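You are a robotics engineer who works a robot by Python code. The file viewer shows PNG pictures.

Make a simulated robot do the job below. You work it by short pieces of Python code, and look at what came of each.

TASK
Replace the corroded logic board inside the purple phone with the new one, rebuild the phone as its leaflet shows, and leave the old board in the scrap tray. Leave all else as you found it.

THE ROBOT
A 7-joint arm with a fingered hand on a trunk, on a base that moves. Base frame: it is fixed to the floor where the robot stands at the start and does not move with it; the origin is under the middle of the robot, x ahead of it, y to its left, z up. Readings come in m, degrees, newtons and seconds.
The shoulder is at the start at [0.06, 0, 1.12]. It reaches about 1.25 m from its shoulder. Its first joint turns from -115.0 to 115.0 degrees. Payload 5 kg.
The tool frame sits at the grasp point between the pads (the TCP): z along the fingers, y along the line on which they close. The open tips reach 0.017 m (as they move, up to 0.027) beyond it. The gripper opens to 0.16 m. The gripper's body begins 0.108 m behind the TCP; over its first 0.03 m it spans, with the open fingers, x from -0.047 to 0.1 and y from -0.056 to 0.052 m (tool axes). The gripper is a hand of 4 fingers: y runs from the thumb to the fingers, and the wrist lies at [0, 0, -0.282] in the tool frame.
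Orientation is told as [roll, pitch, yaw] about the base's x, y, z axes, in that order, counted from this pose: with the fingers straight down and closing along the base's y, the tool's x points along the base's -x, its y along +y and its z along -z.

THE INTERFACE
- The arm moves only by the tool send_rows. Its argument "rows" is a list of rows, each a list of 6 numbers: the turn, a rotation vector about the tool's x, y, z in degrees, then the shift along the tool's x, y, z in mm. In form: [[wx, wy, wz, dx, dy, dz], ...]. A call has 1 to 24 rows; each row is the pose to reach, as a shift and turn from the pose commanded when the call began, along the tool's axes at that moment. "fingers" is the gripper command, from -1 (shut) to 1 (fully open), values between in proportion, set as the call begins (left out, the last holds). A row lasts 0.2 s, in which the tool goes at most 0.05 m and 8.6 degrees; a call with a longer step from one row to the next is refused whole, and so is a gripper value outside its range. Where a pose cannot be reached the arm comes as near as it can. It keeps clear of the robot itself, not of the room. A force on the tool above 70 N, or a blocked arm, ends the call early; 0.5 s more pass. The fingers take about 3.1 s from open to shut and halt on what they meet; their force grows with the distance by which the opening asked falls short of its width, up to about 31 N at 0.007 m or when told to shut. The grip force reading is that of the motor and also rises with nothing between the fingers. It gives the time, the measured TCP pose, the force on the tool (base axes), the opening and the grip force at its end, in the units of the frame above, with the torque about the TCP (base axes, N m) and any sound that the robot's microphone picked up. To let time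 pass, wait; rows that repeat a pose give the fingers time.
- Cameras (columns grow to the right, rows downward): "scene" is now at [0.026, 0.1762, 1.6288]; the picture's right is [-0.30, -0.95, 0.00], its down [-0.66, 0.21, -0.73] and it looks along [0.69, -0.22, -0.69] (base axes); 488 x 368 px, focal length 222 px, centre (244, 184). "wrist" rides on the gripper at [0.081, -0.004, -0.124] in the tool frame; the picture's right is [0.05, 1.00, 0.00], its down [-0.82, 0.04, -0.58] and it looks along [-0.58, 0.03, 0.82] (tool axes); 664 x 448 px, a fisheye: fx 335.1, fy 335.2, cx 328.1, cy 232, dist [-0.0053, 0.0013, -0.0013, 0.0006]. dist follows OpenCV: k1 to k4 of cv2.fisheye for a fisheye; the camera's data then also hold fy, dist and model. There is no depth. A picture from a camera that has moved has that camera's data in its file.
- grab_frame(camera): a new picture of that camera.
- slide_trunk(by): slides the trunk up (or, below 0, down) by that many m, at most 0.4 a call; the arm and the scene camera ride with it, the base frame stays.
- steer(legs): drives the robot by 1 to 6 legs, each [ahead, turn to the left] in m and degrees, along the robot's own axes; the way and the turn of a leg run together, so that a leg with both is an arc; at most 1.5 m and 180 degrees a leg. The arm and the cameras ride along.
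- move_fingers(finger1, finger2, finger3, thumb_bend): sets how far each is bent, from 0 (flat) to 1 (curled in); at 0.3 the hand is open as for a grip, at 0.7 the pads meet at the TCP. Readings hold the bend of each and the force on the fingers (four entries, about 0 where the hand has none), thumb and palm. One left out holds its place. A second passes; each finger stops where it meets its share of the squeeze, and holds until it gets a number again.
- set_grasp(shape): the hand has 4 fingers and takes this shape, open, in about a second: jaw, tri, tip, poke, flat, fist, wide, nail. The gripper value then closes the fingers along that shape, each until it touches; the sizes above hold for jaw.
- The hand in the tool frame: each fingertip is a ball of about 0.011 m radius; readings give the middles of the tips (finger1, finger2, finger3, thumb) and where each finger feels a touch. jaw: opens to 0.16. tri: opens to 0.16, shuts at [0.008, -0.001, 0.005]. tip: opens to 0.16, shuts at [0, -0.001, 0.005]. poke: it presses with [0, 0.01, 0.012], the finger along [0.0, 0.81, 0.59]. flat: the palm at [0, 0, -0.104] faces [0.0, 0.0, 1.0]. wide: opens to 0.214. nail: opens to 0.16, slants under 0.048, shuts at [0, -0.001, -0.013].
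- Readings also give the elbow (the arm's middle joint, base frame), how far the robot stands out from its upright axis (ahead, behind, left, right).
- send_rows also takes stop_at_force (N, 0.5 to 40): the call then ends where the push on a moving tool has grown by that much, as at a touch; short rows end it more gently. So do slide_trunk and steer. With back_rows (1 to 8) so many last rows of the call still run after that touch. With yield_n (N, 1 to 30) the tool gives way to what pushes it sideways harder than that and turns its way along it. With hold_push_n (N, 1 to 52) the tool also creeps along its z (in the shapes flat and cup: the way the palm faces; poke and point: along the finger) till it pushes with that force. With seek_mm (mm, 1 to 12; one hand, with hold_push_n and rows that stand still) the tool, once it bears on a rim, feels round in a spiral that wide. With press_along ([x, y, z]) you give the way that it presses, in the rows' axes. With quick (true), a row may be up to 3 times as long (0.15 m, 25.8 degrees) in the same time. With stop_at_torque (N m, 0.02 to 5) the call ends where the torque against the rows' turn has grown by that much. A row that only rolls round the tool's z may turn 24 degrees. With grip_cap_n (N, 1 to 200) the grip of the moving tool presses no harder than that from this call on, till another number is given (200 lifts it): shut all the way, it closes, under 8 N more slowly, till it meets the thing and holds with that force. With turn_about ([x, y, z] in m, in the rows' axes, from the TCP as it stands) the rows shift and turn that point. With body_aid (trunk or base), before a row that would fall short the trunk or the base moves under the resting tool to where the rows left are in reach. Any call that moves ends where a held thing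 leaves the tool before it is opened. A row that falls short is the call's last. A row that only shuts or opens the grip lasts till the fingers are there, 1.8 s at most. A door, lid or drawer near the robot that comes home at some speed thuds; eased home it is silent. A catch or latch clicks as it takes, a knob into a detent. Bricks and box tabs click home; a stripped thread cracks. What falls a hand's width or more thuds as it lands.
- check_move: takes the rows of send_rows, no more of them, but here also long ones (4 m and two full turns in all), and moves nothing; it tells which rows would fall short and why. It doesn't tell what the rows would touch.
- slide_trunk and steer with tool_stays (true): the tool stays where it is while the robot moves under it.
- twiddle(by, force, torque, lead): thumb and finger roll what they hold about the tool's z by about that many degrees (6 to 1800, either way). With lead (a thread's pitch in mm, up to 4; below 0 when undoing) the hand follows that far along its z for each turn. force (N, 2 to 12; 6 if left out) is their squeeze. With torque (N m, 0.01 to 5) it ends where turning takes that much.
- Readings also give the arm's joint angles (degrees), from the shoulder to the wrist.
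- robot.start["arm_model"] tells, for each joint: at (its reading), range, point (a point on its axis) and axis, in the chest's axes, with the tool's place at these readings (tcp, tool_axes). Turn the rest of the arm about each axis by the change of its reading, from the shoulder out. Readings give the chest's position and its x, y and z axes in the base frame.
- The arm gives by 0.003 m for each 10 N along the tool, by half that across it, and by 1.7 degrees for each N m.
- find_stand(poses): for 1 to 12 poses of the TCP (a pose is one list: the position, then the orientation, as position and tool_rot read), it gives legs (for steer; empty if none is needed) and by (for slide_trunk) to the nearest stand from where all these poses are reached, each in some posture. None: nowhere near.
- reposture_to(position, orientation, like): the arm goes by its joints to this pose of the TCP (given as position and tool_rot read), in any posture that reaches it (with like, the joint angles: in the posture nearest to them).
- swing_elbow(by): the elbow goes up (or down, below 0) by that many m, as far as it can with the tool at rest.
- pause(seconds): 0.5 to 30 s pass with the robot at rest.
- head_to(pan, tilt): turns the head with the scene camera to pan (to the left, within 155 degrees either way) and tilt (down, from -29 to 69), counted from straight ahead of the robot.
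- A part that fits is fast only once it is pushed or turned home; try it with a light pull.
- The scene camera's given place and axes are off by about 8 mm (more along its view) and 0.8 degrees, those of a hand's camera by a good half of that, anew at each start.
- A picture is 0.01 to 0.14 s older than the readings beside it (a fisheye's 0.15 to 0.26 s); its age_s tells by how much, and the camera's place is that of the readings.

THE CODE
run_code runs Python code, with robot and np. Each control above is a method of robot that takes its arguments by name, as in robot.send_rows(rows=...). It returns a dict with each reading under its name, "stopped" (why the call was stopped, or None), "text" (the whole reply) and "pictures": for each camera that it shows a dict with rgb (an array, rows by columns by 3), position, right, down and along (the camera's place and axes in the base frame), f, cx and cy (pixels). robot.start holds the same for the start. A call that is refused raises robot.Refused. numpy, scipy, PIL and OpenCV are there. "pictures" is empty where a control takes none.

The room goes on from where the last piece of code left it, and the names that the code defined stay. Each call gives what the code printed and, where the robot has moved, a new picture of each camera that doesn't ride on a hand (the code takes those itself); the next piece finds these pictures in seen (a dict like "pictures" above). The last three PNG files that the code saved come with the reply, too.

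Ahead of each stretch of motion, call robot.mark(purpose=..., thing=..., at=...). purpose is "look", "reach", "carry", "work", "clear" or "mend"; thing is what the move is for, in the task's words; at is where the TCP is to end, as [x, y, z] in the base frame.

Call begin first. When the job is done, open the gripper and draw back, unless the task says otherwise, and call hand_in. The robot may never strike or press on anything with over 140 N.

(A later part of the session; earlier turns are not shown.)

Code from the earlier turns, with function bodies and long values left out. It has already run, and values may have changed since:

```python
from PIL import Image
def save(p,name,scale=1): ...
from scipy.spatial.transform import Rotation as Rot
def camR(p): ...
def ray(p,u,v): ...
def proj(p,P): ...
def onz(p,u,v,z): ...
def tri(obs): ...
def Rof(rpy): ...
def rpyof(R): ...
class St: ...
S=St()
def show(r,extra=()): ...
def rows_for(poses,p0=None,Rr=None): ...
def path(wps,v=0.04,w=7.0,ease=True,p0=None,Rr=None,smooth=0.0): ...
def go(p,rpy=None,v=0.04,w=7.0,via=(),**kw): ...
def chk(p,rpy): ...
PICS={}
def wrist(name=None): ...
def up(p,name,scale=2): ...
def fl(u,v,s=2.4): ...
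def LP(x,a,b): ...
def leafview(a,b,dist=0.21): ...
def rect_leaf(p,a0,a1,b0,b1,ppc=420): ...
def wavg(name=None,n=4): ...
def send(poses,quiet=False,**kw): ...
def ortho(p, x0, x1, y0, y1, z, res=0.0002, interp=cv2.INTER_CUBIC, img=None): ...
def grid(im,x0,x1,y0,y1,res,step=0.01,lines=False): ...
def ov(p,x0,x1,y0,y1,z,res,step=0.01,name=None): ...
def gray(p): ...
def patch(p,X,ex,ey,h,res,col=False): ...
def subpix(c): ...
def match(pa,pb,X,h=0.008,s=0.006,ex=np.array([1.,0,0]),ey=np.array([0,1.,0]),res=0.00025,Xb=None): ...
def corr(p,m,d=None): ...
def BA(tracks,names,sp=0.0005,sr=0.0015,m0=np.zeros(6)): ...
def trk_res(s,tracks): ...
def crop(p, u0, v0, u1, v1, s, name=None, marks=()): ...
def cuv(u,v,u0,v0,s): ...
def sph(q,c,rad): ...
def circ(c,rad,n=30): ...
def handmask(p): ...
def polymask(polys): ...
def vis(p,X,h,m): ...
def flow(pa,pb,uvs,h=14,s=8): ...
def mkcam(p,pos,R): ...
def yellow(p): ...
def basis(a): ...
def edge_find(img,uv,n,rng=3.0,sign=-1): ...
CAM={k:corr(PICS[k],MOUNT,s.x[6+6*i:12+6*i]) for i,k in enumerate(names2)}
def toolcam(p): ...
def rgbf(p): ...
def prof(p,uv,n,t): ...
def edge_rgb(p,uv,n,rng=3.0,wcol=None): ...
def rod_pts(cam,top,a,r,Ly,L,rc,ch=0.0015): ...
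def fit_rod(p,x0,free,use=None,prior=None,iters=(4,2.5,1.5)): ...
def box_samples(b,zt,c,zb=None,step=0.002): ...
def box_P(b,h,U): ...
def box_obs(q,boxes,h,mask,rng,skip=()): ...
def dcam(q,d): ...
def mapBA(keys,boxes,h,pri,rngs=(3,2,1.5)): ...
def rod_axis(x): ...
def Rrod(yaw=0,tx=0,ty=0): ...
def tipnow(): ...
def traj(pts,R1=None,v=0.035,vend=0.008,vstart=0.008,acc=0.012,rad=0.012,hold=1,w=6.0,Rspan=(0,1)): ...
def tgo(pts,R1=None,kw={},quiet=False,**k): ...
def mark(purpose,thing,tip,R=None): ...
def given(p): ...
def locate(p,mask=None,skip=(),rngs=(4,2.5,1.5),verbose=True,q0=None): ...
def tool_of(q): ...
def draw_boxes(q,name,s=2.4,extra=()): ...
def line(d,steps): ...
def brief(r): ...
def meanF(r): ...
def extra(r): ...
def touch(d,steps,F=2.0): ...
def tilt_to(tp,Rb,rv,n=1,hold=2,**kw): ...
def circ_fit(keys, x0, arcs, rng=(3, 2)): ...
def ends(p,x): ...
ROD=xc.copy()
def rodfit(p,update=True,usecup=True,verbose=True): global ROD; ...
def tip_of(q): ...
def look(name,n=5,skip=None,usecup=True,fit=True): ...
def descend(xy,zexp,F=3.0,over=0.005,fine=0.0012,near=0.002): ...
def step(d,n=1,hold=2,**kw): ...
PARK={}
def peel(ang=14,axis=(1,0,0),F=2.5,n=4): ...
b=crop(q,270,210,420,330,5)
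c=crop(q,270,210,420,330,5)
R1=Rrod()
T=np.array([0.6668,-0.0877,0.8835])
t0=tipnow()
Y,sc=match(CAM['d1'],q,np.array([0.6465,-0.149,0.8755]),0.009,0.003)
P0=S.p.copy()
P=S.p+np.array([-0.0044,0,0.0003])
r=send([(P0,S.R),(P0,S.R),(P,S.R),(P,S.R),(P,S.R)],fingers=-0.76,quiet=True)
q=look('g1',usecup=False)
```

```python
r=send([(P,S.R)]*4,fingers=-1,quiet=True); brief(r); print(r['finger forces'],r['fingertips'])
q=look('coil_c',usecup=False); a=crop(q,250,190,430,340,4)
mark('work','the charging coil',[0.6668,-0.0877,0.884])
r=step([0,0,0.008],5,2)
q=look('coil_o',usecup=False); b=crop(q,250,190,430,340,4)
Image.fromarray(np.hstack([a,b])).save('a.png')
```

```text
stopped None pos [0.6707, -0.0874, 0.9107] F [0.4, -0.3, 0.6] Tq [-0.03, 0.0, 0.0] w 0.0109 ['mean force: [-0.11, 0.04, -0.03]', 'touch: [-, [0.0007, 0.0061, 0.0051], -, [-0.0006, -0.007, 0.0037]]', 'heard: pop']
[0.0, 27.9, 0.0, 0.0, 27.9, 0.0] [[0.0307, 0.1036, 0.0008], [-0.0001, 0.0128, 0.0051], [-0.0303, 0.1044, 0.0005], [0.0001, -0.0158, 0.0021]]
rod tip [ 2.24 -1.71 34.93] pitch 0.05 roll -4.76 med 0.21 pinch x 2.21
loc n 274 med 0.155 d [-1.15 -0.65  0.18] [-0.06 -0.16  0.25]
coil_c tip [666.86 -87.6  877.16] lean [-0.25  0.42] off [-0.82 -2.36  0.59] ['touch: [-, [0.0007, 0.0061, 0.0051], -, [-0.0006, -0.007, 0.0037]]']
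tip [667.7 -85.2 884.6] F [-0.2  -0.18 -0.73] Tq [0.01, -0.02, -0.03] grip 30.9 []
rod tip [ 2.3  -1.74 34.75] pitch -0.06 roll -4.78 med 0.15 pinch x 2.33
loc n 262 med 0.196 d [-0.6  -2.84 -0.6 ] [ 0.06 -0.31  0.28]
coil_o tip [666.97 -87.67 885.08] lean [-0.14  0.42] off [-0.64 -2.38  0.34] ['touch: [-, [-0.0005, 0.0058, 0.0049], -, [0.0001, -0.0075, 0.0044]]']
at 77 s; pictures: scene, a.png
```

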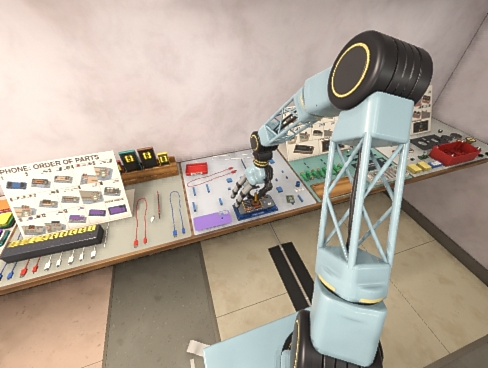

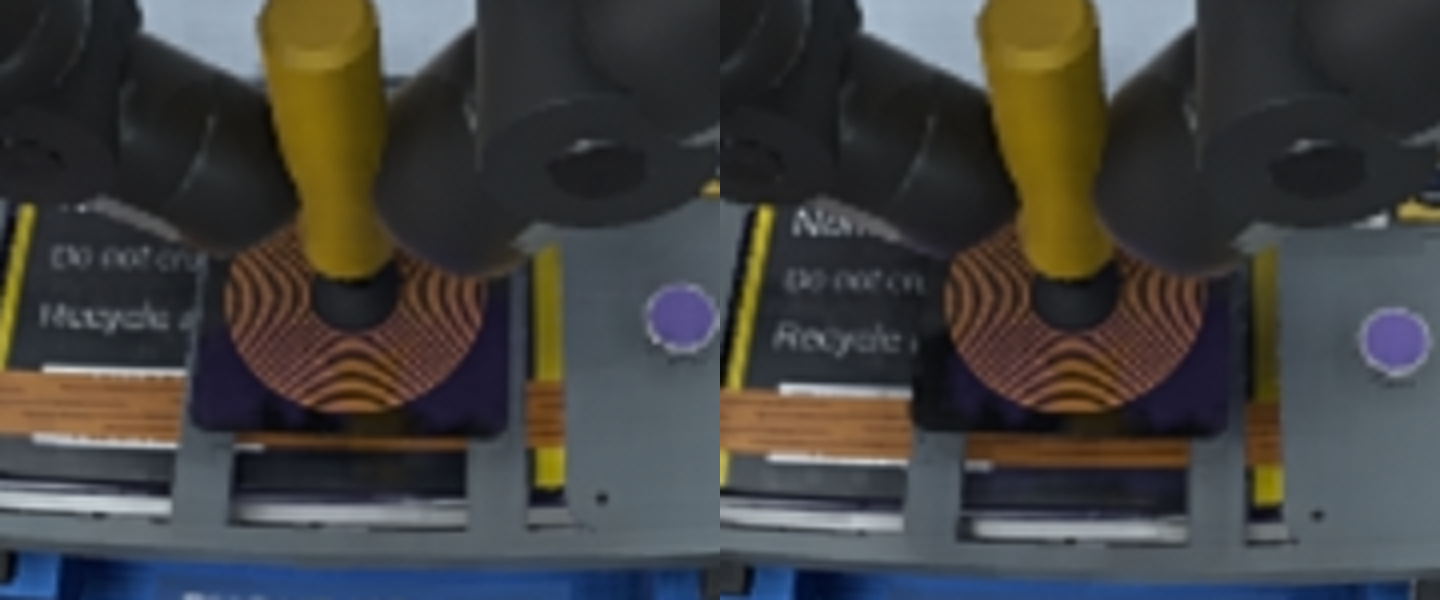

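```python
def peel(ang=19,axis=(1,0,0),F=2.5,n=5):
    tp=tipnow(); Rb=S.R.copy(); ps_=[]
    for f in np.arange(1,n+1)/n:
        a=np.radians(ang*f); R=Rot.from_rotvec(np.array(axis)*a).as_matrix()@Rb; ps_.append((tp+[0,0,0.004*abs(np.sin(a))]-R@S.tip,R))
    r=send(ps_+[ps_[-1]],quiet=True,hold_push_n=F)
    # the call only creeps along the tool's z: keep the planned place across it
    z=S.R[:,2]; S.p=ps_[-1][0]+z*((S.p-ps_[-1][0])@z)
    print('peel: tip',np.round(tipnow()*1000,1),'F',r['force'],'Tq',r['ft_torque'],'grip',r['finger_force'],extra(r)); return r
def carry(T,zc=0.898,R1=None,v=0.035,**k):
    t0=tipnow(); T=np.array(T,float)-S.off; zc=max(zc,t0[2],T[2]); pts=[]
    if zc-t0[2]>0.002: pts.append([t0[0],t0[1],zc])
    if zc-T[2]>0.002: pts.append([T[0],T[1],zc])
    return tgo(pts+[T],R1,v=v,rad=0.018,quiet=True,Rspan=(0.05,0.8),**k)
def park(name,thing,xy,ztop,F=2.5,zc=0.898,R1=None,usecup=False,ang=19):
    mark('carry',thing,[xy[0],xy[1],ztop],R1)
    carry([xy[0],xy[1],ztop+0.007],zc,R1,hold=0)
    r=descend(xy,ztop,F=2.0)
    q=look(name+'_p',usecup=usecup); a=crop(q,250,200,430,335,4); PARK[name]=q['tipw'].copy()
    mark('clear',thing,[xy[0],xy[1],ztop+0.01])
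    peel(ang,F=F); step([0,0,0.009],3,1)
    q=look(name+'_r',usecup=usecup); b=crop(q,250,200,430,335,4)
    Image.fromarray(np.hstack([a,b])).save('a.png')
S.skip|={1}
park('coil','the charging coil',(0.8885,-0.0234),0.8535,R1=Rrod())
```

```text
descend: stopped in row 7:  of 8 tip [889.1 -21.  851.1] F [0.1, 0.0, 1.0] 31.0 []
rod tip [ 2.43 -1.6  34.24] pitch -0.10 roll -4.66 med 0.14 pinch x 2.48
loc n 176 med 0.137 d [-2.38 -1.53  1.92] [-0.16 -0.13  0.21]
coil_p tip [886.85 -22.32 853.77] lean [-0.27 -0.09] off [-2.16 -1.4   2.12] ['touch: [-, [0.0012, 0.0051, 0.0051], -, [0.0003, -0.007, 0.0037]]']
peel: tip [889.  -21.  853.2] F [-0.7, -0.9, 3.4] Tq [-0.04, -0.01, 0.01] grip 31.3 []
tip [889.  -21.  862.2] F [ 0.2   0.1  -0.28] Tq [0.01, -0.01, 0.02] grip 31.1 []
rod tip [ 2.51 -1.76 34.19] pitch 0.20 roll -5.46 med 0.11 pinch x 2.40
loc n 149 med 0.218 d [-1.76 -1.   -0.51] [-0.12  0.04  0.17]
coil_r tip [886.24 -21.93 860.9 ] lean [-0.59 18.07] off [-2.7  -0.72 -1.31] ['touch: [-, [-0.0008, 0.006, 0.0038], -, [0.0003, -0.0074, 0.0039]]']
at 84 s; pictures: scene, a.png
```

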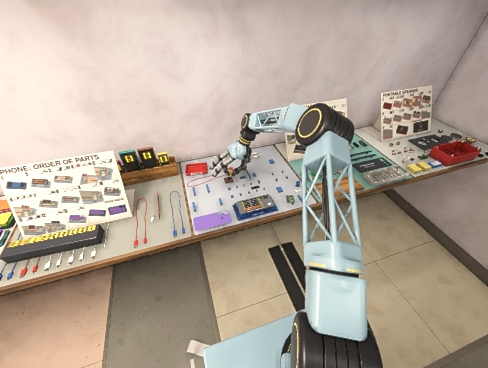

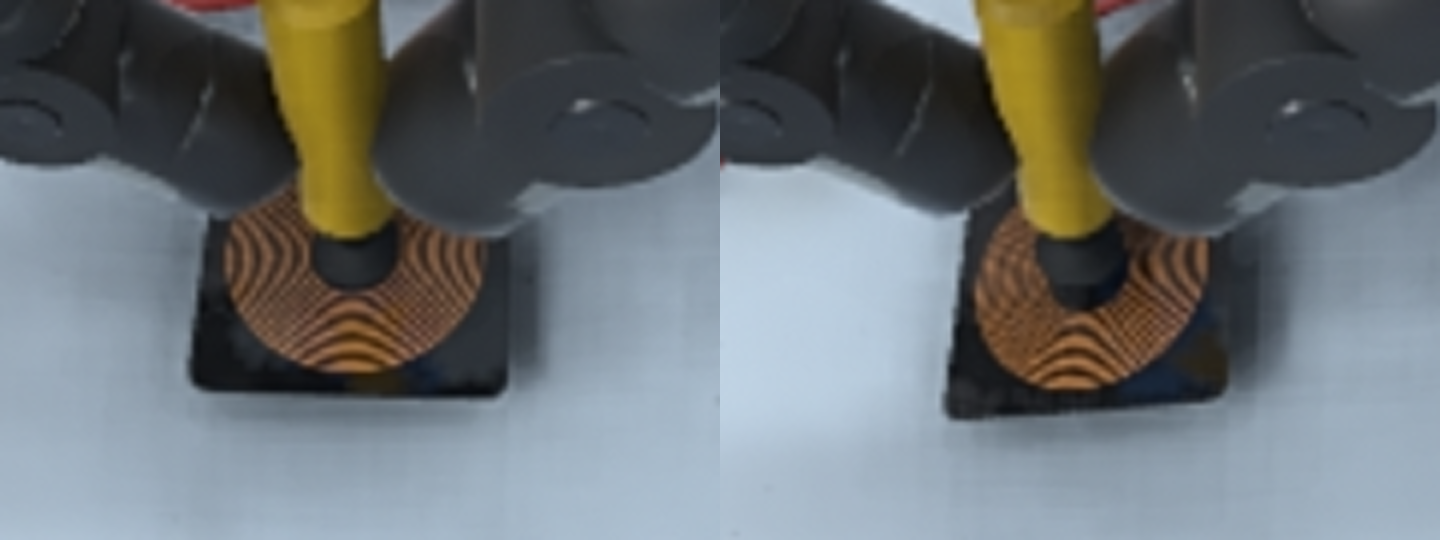

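```python
def hover(name,thing,T,zc=0.898,R1=None,off=None,usecup=False):
    R1=Rrod() if R1 is None else R1
    if off is not None: S.off=np.array(off,float)
    mark('reach',thing,T,R1); carry(T,zc,R1); return look(name,usecup=usecup)
def extract(name,thing,xy,ztop,lift=0.008,usecup=False,F=3.0):
    mark('work',thing,[xy[0],xy[1],ztop+lift])
    r=descend(xy,ztop,F=F); q=look(name+'_c',usecup=usecup); a=crop(q,270,210,410,320,5)
    r=step([0,0,lift],5,2); q=look(name+'_o',usecup=usecup); b=crop(q,270,210,410,320,5)
    Image.fromarray(np.hstack([a,b])).save('a.png'); return r
OFFP=[-0.0008,-0.002,0.001]
q=hover('sens_h','the fingerprint sensor',[0.664,-0.1328,0.886],off=OFFP)
ov(q,0.62,0.712,-0.175,-0.05,0.8769,0.0001,name='b.png');
```

```text
rod tip [ 2.14 -1.79 34.68] pitch 0.25 roll -5.47 med 0.09 pinch x 2.01
loc n 138 med 0.223 d [ 0.23 -1.48  0.38] [-0.03 -0.69  0.06]
sens_h tip [ 666.64 -133.04  886.92] lean [ 0.4  -0.02] off [ 1.47 -2.25  2.42] ['touch: [-, [-0.0005, 0.006, 0.004], -, [-0.0005, -0.0074, 0.0034]]']
at 86 s; pictures: scene, b.png
```

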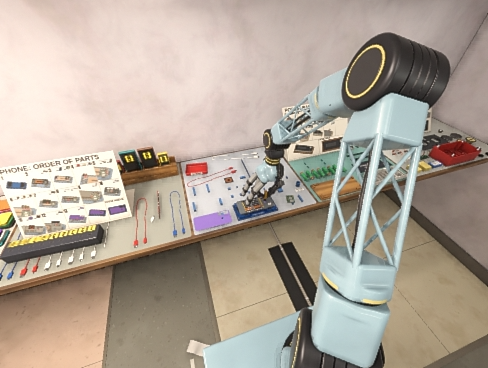

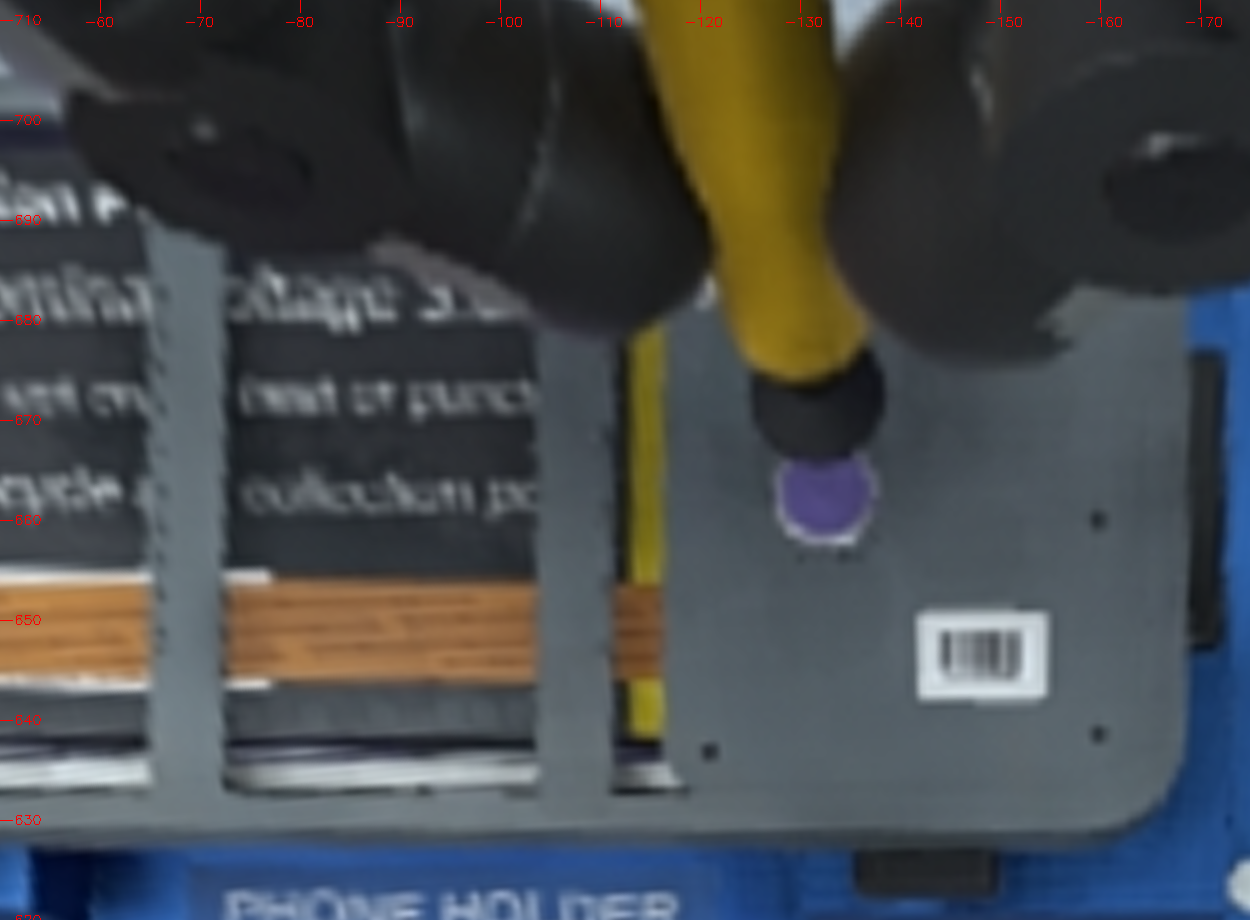

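```python
r=robot.pause(seconds=0.5); S.last=r; print(r['position'],r['tool_rot'],S.p,rpyof(S.R))
q=look('sens_h2',usecup=False)
print(flow(PICS['sens_h'],PICS['sens_h2'],[(800,800),(1200,700),(800,200),(300,800),(1400,500)]))
draw_boxes(q,'b.png')
```

```text
[0.667, -0.1322, 0.9189] [5.4, 0.0, 0.2] [ 0.6672 -0.1323  0.9192] [ 5.4482 -0.2013 -0.0096]
rod tip [ 2.07 -1.77 34.95] pitch 0.46 roll -5.44 med 0.07 pinch x 1.83
loc n 160 med 0.175 d [ 0.37 -2.41  0.16] [ 0.01 -0.21  0.28]
sens_h2 tip [ 665.08 -133.4   886.04] lean [-0.35  0.03] off [-0.15 -2.66  1.8 ] ['touch: [-, [-0.0015, 0.0059, 0.0043], -, [-0.0013, -0.007, 0.0042]]']
[[-0.23, -1.59], [2.0, -2.1], [-0.02, -2.96], [-1.84, -1.49], [1.78, -2.45]]
at 87 s; pictures: scene, b.png
```

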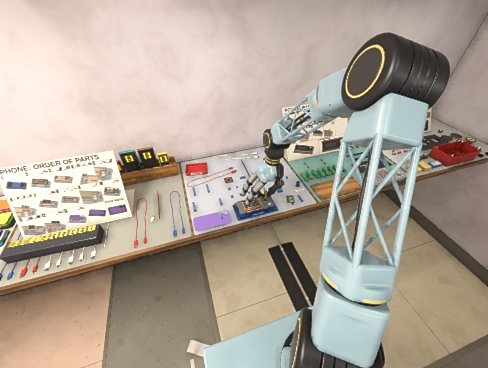

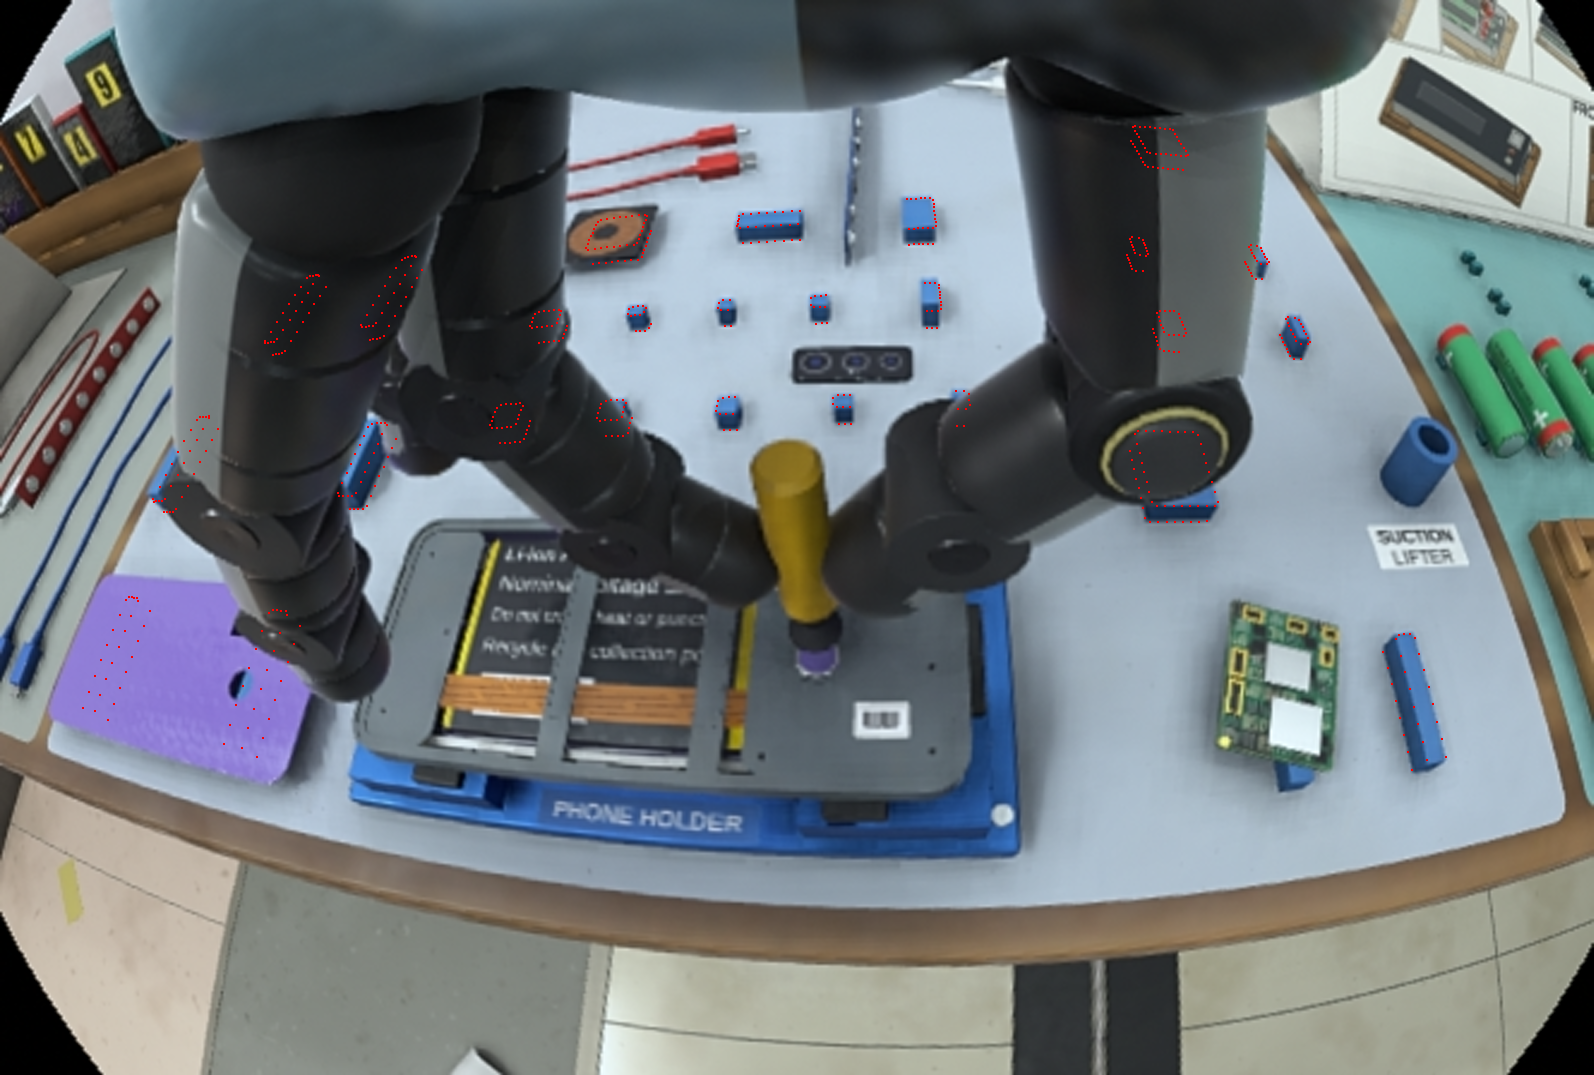

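```python
print(S.last['fingertips'],S.last['bend'],S.last['finger forces'],S.last['width'])
Y,sc=match(CAM['d1'],q,np.array([0.6465,-0.149,0.8755]),0.009,0.003); print(Y,sc)
r=extract('sens','the fingerprint sensor',(0.6626,-0.1327),0.8769,usecup=False)
```

```text
[[0.0301, 0.0939, 0.0038], [-0.0001, 0.0128, 0.0051], [-0.0296, 0.0953, 0.0049], [0.0001, -0.0158, 0.0021]] [0.27, 0.69, 0.27, 0.67] [0.0, 29.2, 0.1, 0.0, 29.3, 0.0] 0.011
[ 0.6464 -0.1487  0.8755] 0.97201777
descend: stopped in row 6:  of 8 tip [ 662.8 -130.   875.3] F [0.3, -0.1, 1.2] 31.1 []
rod tip [ 2.35 -1.85 34.82] pitch 0.86 roll -5.60 med 0.09 pinch x 1.90
loc n 161 med 0.236 d [ 0.19 -1.26  1.26] [-0.05 -0.13  0.23]
sens_c tip [ 662.92 -131.27  876.84] lean [-0.87 -0.21] off [ 0.45 -1.14  1.38] ['touch: [-, [-0.001, 0.0062, 0.0041], -, [0.0, -0.0076, 0.0039]]']
tip [ 662.5 -130.1  883.5] F [-0.37 -0.21 -0.43] Tq [-0.01, 0.0, 0.03] grip 31.3 ['heard: pop']
rod tip [ 2.08 -1.83 34.94] pitch 0.44 roll -5.54 med 0.11 pinch x 1.85
loc n 159 med 0.176 d [ 0.24 -1.16  0.14] [-0.05 -0.15  0.23]
sens_o tip [ 662.14 -131.38  883.83] lean [-0.37 -0.1 ] off [-0.6  -1.28  0.49] ['touch: [-, [-0.0009, 0.0064, 0.0042], -, [0.0, -0.0068, 0.0038]]']
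at 90 s; pictures: scene, a.png
```

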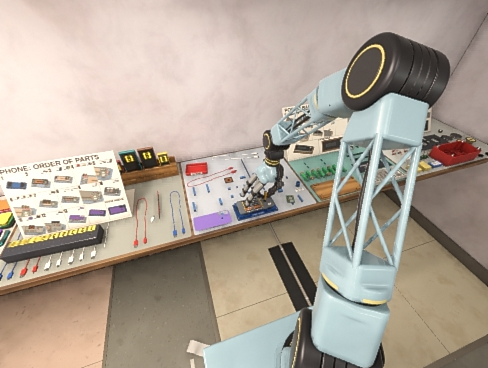

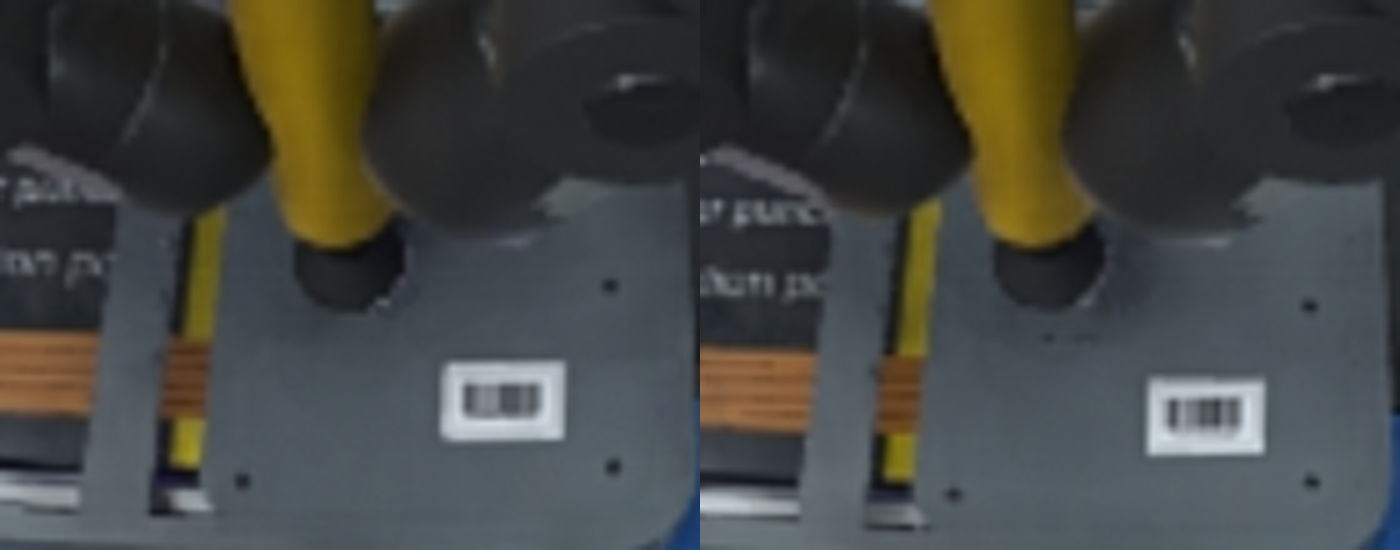

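```python
park('sens','the fingerprint sensor',(0.798,-0.092),0.8465,F=4.5,R1=Rrod(),zc=0.895)
```

```text
descend: stopped in row 8:  of 8 tip [798.6 -90.7 842.9] F [-0.1, -0.2, 0.2] 31.1 []
rod tip [ 1.97 -1.74 35.12] pitch 0.67 roll -5.47 med 0.10 pinch x 1.62
loc n 288 med 0.18 d [-1.1  -1.08  0.86] [-0.15 -0.14  0.21]
sens_p tip [797.45 -91.37 844.78] lean [-0.43 -0.15] off [-1.27 -0.75  2.01] ['touch: [-, [-0.0014, 0.0063, 0.0046], -, [0.0001, -0.0067, 0.0039]]']
peel: tip [798.7 -91.  844.9] F [0.5, -0.9, 7.0] Tq [0.02, 0.03, -0.01] grip 30.6 []
tip [798.7 -91.  853.9] F [-0.4  -0.5  -0.58] Tq [-0.03, -0.03, -0.01] grip 30.6 []
rod tip [ 2.1  -1.76 34.91] pitch 0.88 roll -5.70 med 0.13 pinch x 1.64
loc n 275 med 0.176 d [-0.48 -0.63 -1.08] [-0.11  0.01  0.14]
sens_r tip [797.52 -90.59 851.31] lean [-0.53 18.41] off [-1.05  0.49 -2.74] ['touch: [-, [-0.0009, 0.0067, 0.0055], -, [0.0, -0.0071, 0.0039]]']
at 97 s; pictures: scene, a.png
```

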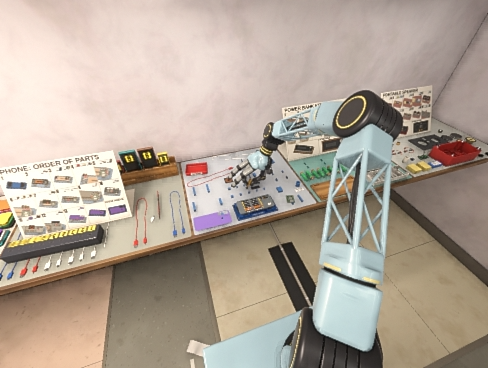

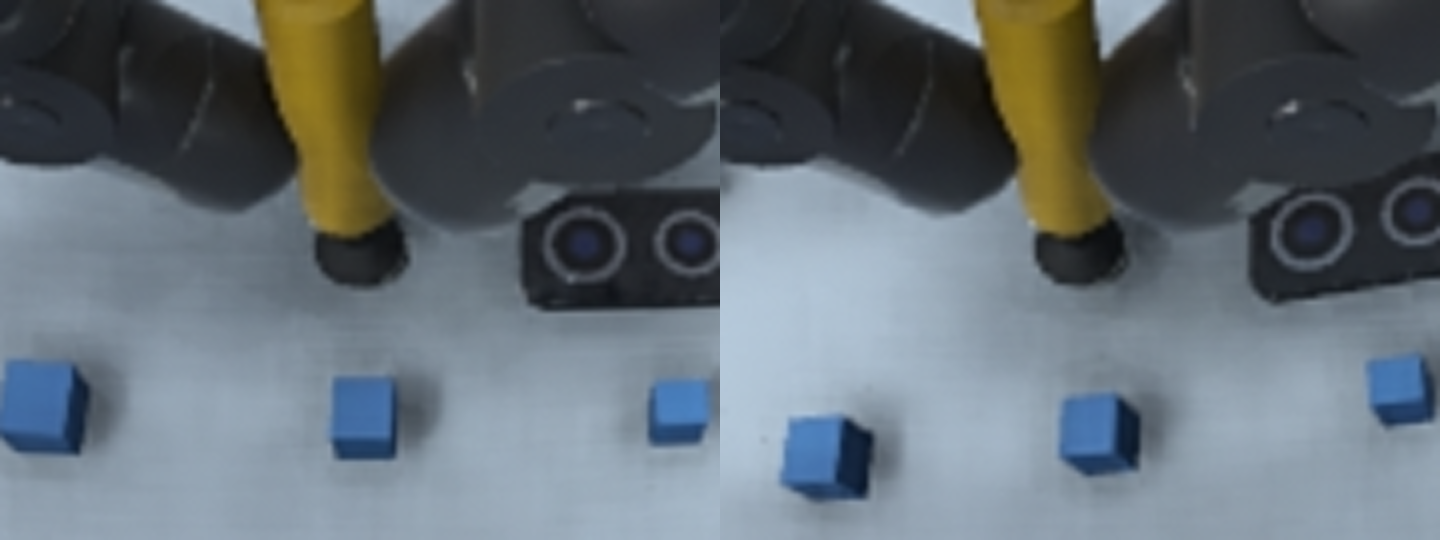

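```python
robot.mark(purpose='mend',thing='the fingerprint sensor',at=list(map(float,S.p)))
ims=[crop(CAM['sens_r'],315,245,365,285,9)]
r=step([0,0,-0.0075],3,2); q=look('x1',usecup=False); ims.append(crop(q,315,245,365,285,9))
r=step([0,0,-0.0025],1,2); q=look('x2',usecup=False); ims.append(crop(q,315,245,365,285,9))
r=step([0,0,-0.0025],1,2); q=look('x3',usecup=False); ims.append(crop(q,315,245,365,285,9))
r=step([0,0,0.0125],4,2); q=look('x4',usecup=False); ims.append(crop(q,315,245,365,285,9))
ims.append(crop(CAM['sens_p'],315,245,365,285,9))
Image.fromarray(np.vstack([np.hstack(ims[:3]),np.hstack(ims[3:])])).save('a.png')
```

```text
tip [798.6 -91.1 846.6] F [0.06 0.37 3.62] Tq [0.04, 0.0, 0.0] grip 31.1 []
rod tip [ 1.85 -1.38 34.69] pitch 0.42 roll -5.12 med 0.10 pinch x 1.63
loc n 258 med 0.224 d [-0.72 -0.46 -0.63] [-0.11 -0.04  0.08]
x1 tip [796.9  -90.82 846.99] lean [-0.01 19.01] off [-1.93  0.02  0.08] ['touch: [-, [-0.0012, 0.0058, 0.0048], -, [-0.0007, -0.0071, 0.0029]]']
tip [798.8 -90.8 844.4] F [ 0.11 -0.14  8.93] Tq [0.07, 0.0, -0.01] grip 30.8 []
rod tip [ 2.34 -1.05 34.01] pitch 0.91 roll -4.85 med 0.18 pinch x 1.88
loc n 264 med 0.215 d [-0.28  0.45  1.19] [-0.17 -0.13  0.12]
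x2 tip [797.06 -90.63 846.9 ] lean [-0.49 19.34] off [-1.27  0.18  1.74] ['touch: [-, [-0.0011, 0.0057, 0.0048], -, [-0.0003, -0.0057, 0.0041]]']
tip [798.3 -90.8 842.7] F [-0.34  0.47 11.59] Tq [0.09, 0.04, 0.0] grip 31.0 []
rod tip [ 2.86 -0.6  33.93] pitch 1.93 roll -4.83 med 0.16 pinch x 1.89
loc n 259 med 0.208 d [ 0.56 -0.22  1.63] [-0.06 -0.17  0.12]
x3 tip [797.  -90.4 846.5] lean [-1.47 19.39] off [-0.81  0.03  3.59] ['touch: [-, [-0.0012, 0.0063, 0.0054], -, [0.0001, -0.0056, 0.0025]]']
tip [797.8 -90.4 855.4] F [-0.26  0.24  0.17] Tq [-0.04, -0.01, -0.01] grip 31.3 []
rod tip [ 2.07 -1.51 34.8 ] pitch 0.79 roll -5.56 med 0.15 pinch x 1.66
loc n 277 med 0.187 d [-2.51 -0.84  0.76] [-0.08 -0.12  0.18]
x4 tip [797.23 -90.49 852.13] lean [-0.48 18.53] off [-1.38  0.41 -2.13] ['touch: [-, [-0.0005, 0.0065, 0.0054], -, [-0.0005, -0.0062, 0.004]]']
at 100 s; pictures: scene, a.png
```

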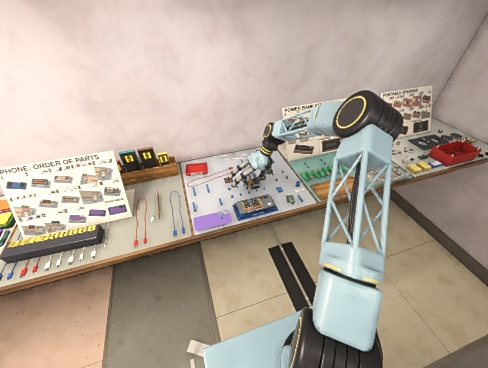

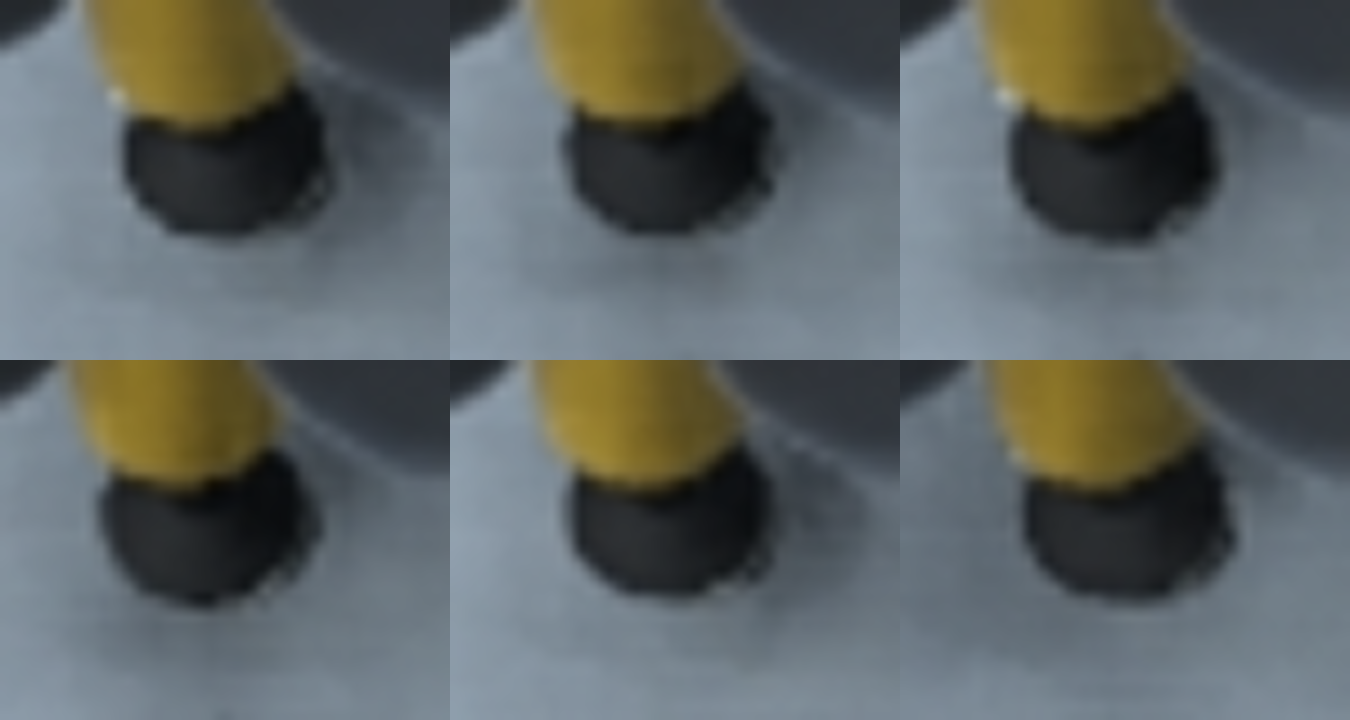

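```python
R1=Rrod(); tp=np.array([0.7975,-0.0912,0.8475])-np.array([-0.0013,-0.0007,0.0])
r=tgo([tp],R1,quiet=True,hold=0)
S.off=np.array([-0.0013,-0.0007,0.0]); r=descend((0.7975,-0.0912),0.8448,F=2.0)
r=step([0,0,-0.002],1,2); q=look('x5',usecup=False); ims=[crop(q,305,235,375,295,7)]
for i in range(3):
    r=step([0,0.002,0],2,2); q=look('x6',usecup=False); ims.append(crop(q,305,235,375,295,7))
Image.fromarray(np.vstack([np.hstack(ims[:2]),np.hstack(ims[2:])])).save('a.png')
```

```text
descend: stopped in row 4:  of 7 tip [798.8 -90.5 843.9] F [-0.1, -0.1, 1.4] 31.1 []
tip [798.8 -90.5 841.9] F [-0.31  0.04  4.53] Tq [-0.02, -0.01, 0.01] grip 31.4 []
rod tip [ 2.3  -1.35 34.66] pitch 0.96 roll -4.82 med 0.12 pinch x 1.80
loc n 303 med 0.18 d [-0.95 -0.16  0.98] [-0.15 -0.22  0.11]
x5 tip [797.04 -90.61 845.25] lean [-0.23  0.74] off [-1.54 -0.26  3.21] ['touch: [-, [-0.0008, 0.0052, 0.0045], -, [0.0002, -0.0071, 0.0039]]']
tip [798.6 -88.3 842. ] F [-0.17 -1.77  5.69] Tq [-0.09, 0.02, -0.01] grip 30.9 []
rod tip [ 1.97 -1.83 34.64] pitch 1.06 roll -6.18 med 0.10 pinch x 1.42
loc n 298 med 0.204 d [-1.74 -1.63  0.22] [-0.01 -0.22  0.17]
x6 tip [797.26 -89.85 844.81] lean [-0.3  -0.68] off [-1.64 -1.02  2.79] ['touch: [-, [-0.0011, 0.0055, 0.0037], -, [0.0001, -0.0071, 0.0036]]']
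tip [798.9 -86.8 842. ] F [-0.29 -1.13  4.41] Tq [-0.05, 0.0, -0.01] grip 30.9 []
rod tip [ 1.85 -1.88 34.76] pitch 0.88 roll -6.30 med 0.10 pinch x 1.39
loc n 289 med 0.192 d [-1.47 -0.53  1.95] [-0.07 -0.15  0.1 ]
x6 tip [797.14 -87.54 844.84] lean [-0.15 -0.82] off [-1.88 -0.68  2.94] ['touch: [-, [-0.002, 0.0064, 0.0042], -, [0.0004, -0.0076, 0.004]]']
tip [799.  -84.9 841.9] F [-0.03 -1.21  4.86] Tq [-0.04, -0.01, 0.0] grip 31.0 []
rod tip [ 1.76 -2.02 34.65] pitch 0.77 roll -6.46 med 0.12 pinch x 1.36
loc n 284 med 0.209 d [-0.27 -0.28  1.64] [-0.1  -0.18  0.2 ]
x6 tip [797.4  -85.62 844.87] lean [-0.01 -0.96] off [-1.71 -0.6   2.88] ['touch: [-, [-0.0012, 0.0066, 0.0043], -, [0.0007, -0.0075, 0.0038]]']
at 107 s; pictures: scene, a.png
```

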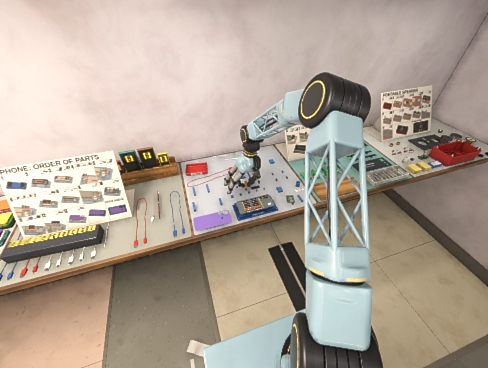

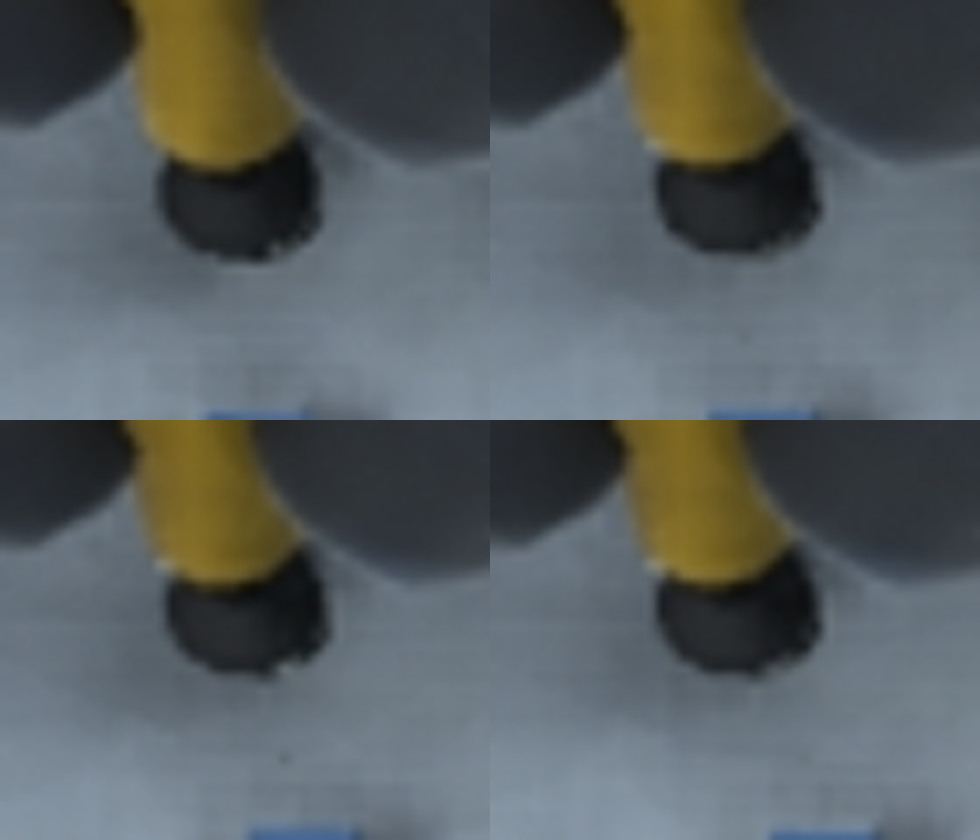

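```python
r=step([0,-0.0005,0.002],1,1)
r=robot.pause(seconds=25); S.last=r; brief(r); print(extra(r))
q=look('x7',usecup=False); ims=[crop(q,305,235,375,295,9)]
r=step([0,0,0.006],2,2); q=look('x8',usecup=False); ims.append(crop(q,305,235,375,295,9))
Image.fromarray(np.hstack(ims)).save('a.png'); print(r['fingertips'],r['bend'])
```

```text
tip [799.1 -85.5 844. ] F [-0.4  -0.6   3.02] Tq [-0.03, 0.01, -0.02] grip 30.6 []
stopped None pos [0.8004, -0.085, 0.8782] F [0.0, -0.8, 2.7] Tq [-0.03, 0.01, 0.0] w 0.0111 ['mean force: [-0.12, -0.66, 2.98]', 'touch: [-, [-0.0002, 0.006, 0.0042], -, [0.0004, -0.0063, 0.0043]]']
[]
rod tip [ 2.03 -1.65 34.57] pitch 0.92 roll -5.84 med 0.09 pinch x 1.56
loc n 286 med 0.218 d [-0.25 -0.29  1.72] [-0.08 -0.18  0.19]
x7 tip [797.31 -85.15 845.11] lean [-0.21 -0.28] off [-1.52  0.01  1.  ] ['touch: [-, [-0.0002, 0.006, 0.0042], -, [0.0004, -0.0063, 0.0043]]']
tip [798.8 -85.2 850.1] F [ 0.23  0.   -0.36] Tq [-0.02, 0.03, -0.02] grip 14.4 []
rod tip [ 2.1  -0.25 35.39] pitch 0.57 roll -1.56 med 0.10 pinch x 1.80
loc n 267 med 0.169 d [-1.1  -1.34  1.48] [-0.06 -0.24  0.21]
x8 tip [797.28 -83.4  850.02] lean [0.13 4.04] off [-1.5   0.29  0.59] ['touch: [-, [-0.0005, 0.0052, 0.0049], -, [-0.0004, -0.0087, 0.0038]]']
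[[0.0303, 0.0928, 0.005], [0.0003, 0.0125, 0.0052], [-0.0305, 0.0933, 0.0048], [-0.0001, -0.0173, 0.004]] [0.29, 0.69, 0.28, 0.67]
at 134 s; pictures: scene, a.png
```

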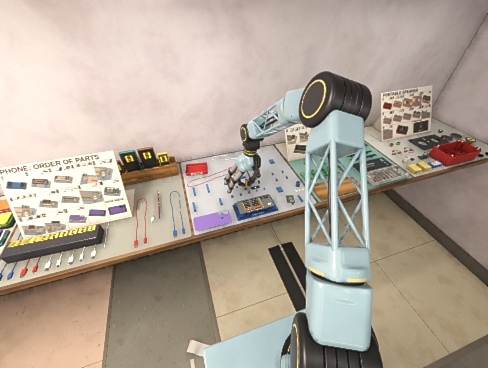

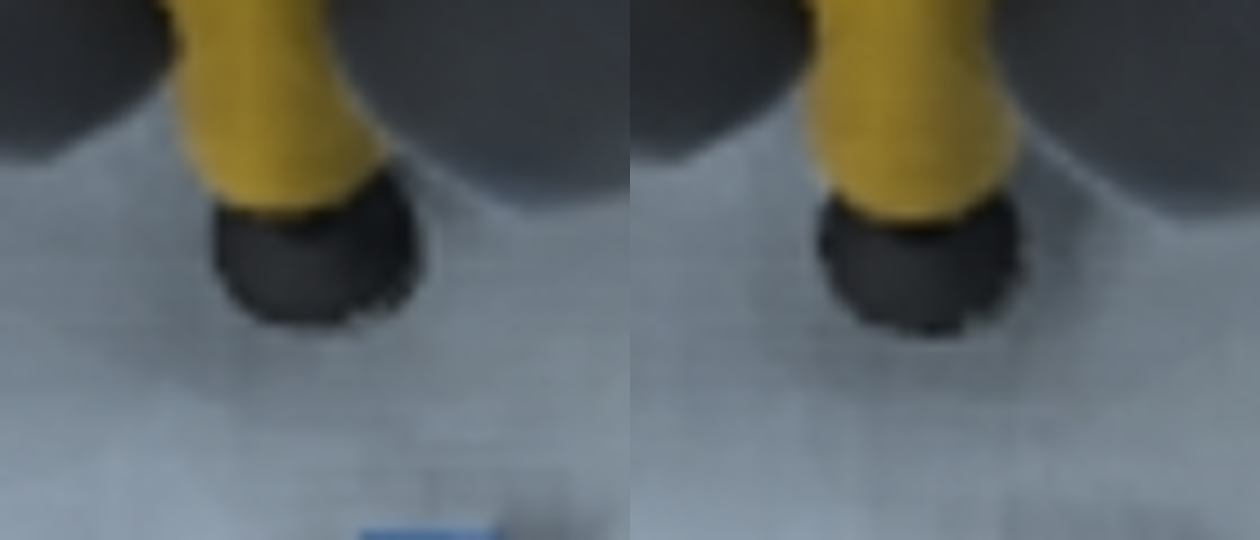

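```python
def shift_vs(qref,q,pts,h=0.006,s=0.003,minsc=0.75,verbose=True):
    ds=[]
    for X in pts:
        X=np.array(X,float); hh=X[3] if len(X)>3 else h; X=X[:3]
        Y,sc=match(qref,q,X,hh,s,res=0.0002)
        if verbose: print('   ',np.round(X*1000,1),np.round((Y-X)[:2]*1000,2),round(float(sc),2))
        if sc>minsc: ds.append(Y-X)
    return np.median(ds,0) if ds else np.zeros(3)
MIDPTS=[(0.6465,-0.149,0.8755,0.009),(0.6606,-0.1605,0.8755,0.003),(0.6388,-0.1605,0.8755,0.003),(0.6368,-0.121,0.8755,0.003),(0.649,-0.114,0.873,0.006)]
qr=CAM['sens_c']; print(qr['tipw'])
S.off=np.array([-0.0005,-0.0012,0.0008]); R1=Rrod()
robot.mark(purpose='mend',thing='the fingerprint sensor',at=list(map(float,qr['tipw']-R1@S.tip)))
carry(qr['tipw']+[0,0,0.003],0.895,R1,hold=3,vend=0.003,acc=0.008)
q=look('s1',usecup=False); d=shift_vs(qr,q,MIDPTS); print('error',(q['tipw']-d-qr['tipw'])*1000)
Image.fromarray(np.hstack([crop(qr,290,225,390,310,7),crop(q,290,225,390,310,7)])).save('a.png')
```

```text
[ 0.6629 -0.1313  0.8768]
rod tip [ 1.91 -0.13 35.52] pitch 0.76 roll -1.47 med 0.11 pinch x 1.51
loc n 168 med 0.194 d [-0.77 -2.7   1.12] [-0.01 -0.2   0.35]
s1 tip [ 662.4  -129.39  879.96] lean [-0.02  0.36] off [-1.21  0.56  1.05] ['touch: [-, [-0.0017, 0.0046, 0.0046], -, [0.0001, -0.0081, 0.004]]']
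    [ 646.5 -149.   875.5] [-0.22 -0.41] 0.97
    [ 660.6 -160.5  875.5] [-0.4  -0.45] 0.95
    [ 638.8 -160.5  875.5] [-0.52 -0.46] 0.98
    [ 636.8 -121.   875.5] [-0.25 -0.43] 0.98
    [ 649. -114.  873.] [-0.63 -0.58] 0.97
error [-0.1136  2.3394  3.1213]
at 136 s; pictures: scene, a.png
```

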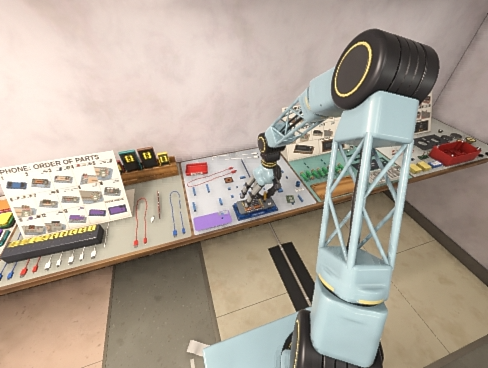

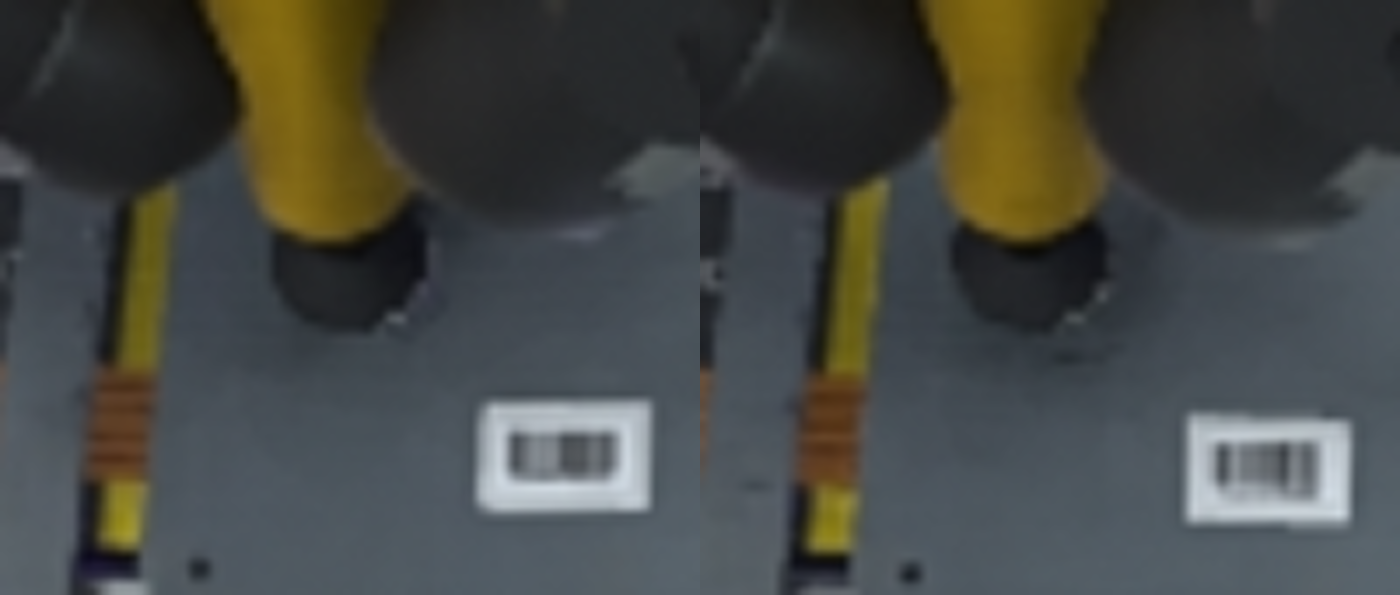

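```python
r=step([0.0001,-0.0023,-0.001],2,3)
q=look('s2',usecup=False); d=shift_vs(qr,q,MIDPTS,verbose=False); e=q['tipw']-d-qr['tipw']; print('error',e*1000)
```

```text
tip [ 663.7 -132.2  877.9] F [ 0.23  0.1  -0.36] Tq [-0.01, 0.02, 0.0] grip 19.9 []
rod tip [ 1.91 -0.16 35.52] pitch 0.77 roll -1.50 med 0.09 pinch x 1.50
loc n 166 med 0.182 d [-0.04 -2.53  0.78] [ 0.17 -0.27  0.34]
s2 tip [ 663.1  -132.18  878.43] lean [0.03 0.39] off [-0.61  0.1   0.51] ['touch: [-, [-0.0009, 0.0051, 0.0053], -, [-0.0007, -0.0078, 0.0033]]']
error [ 0.5759 -0.0902  1.5899]
at 138 s; pictures: scene
```

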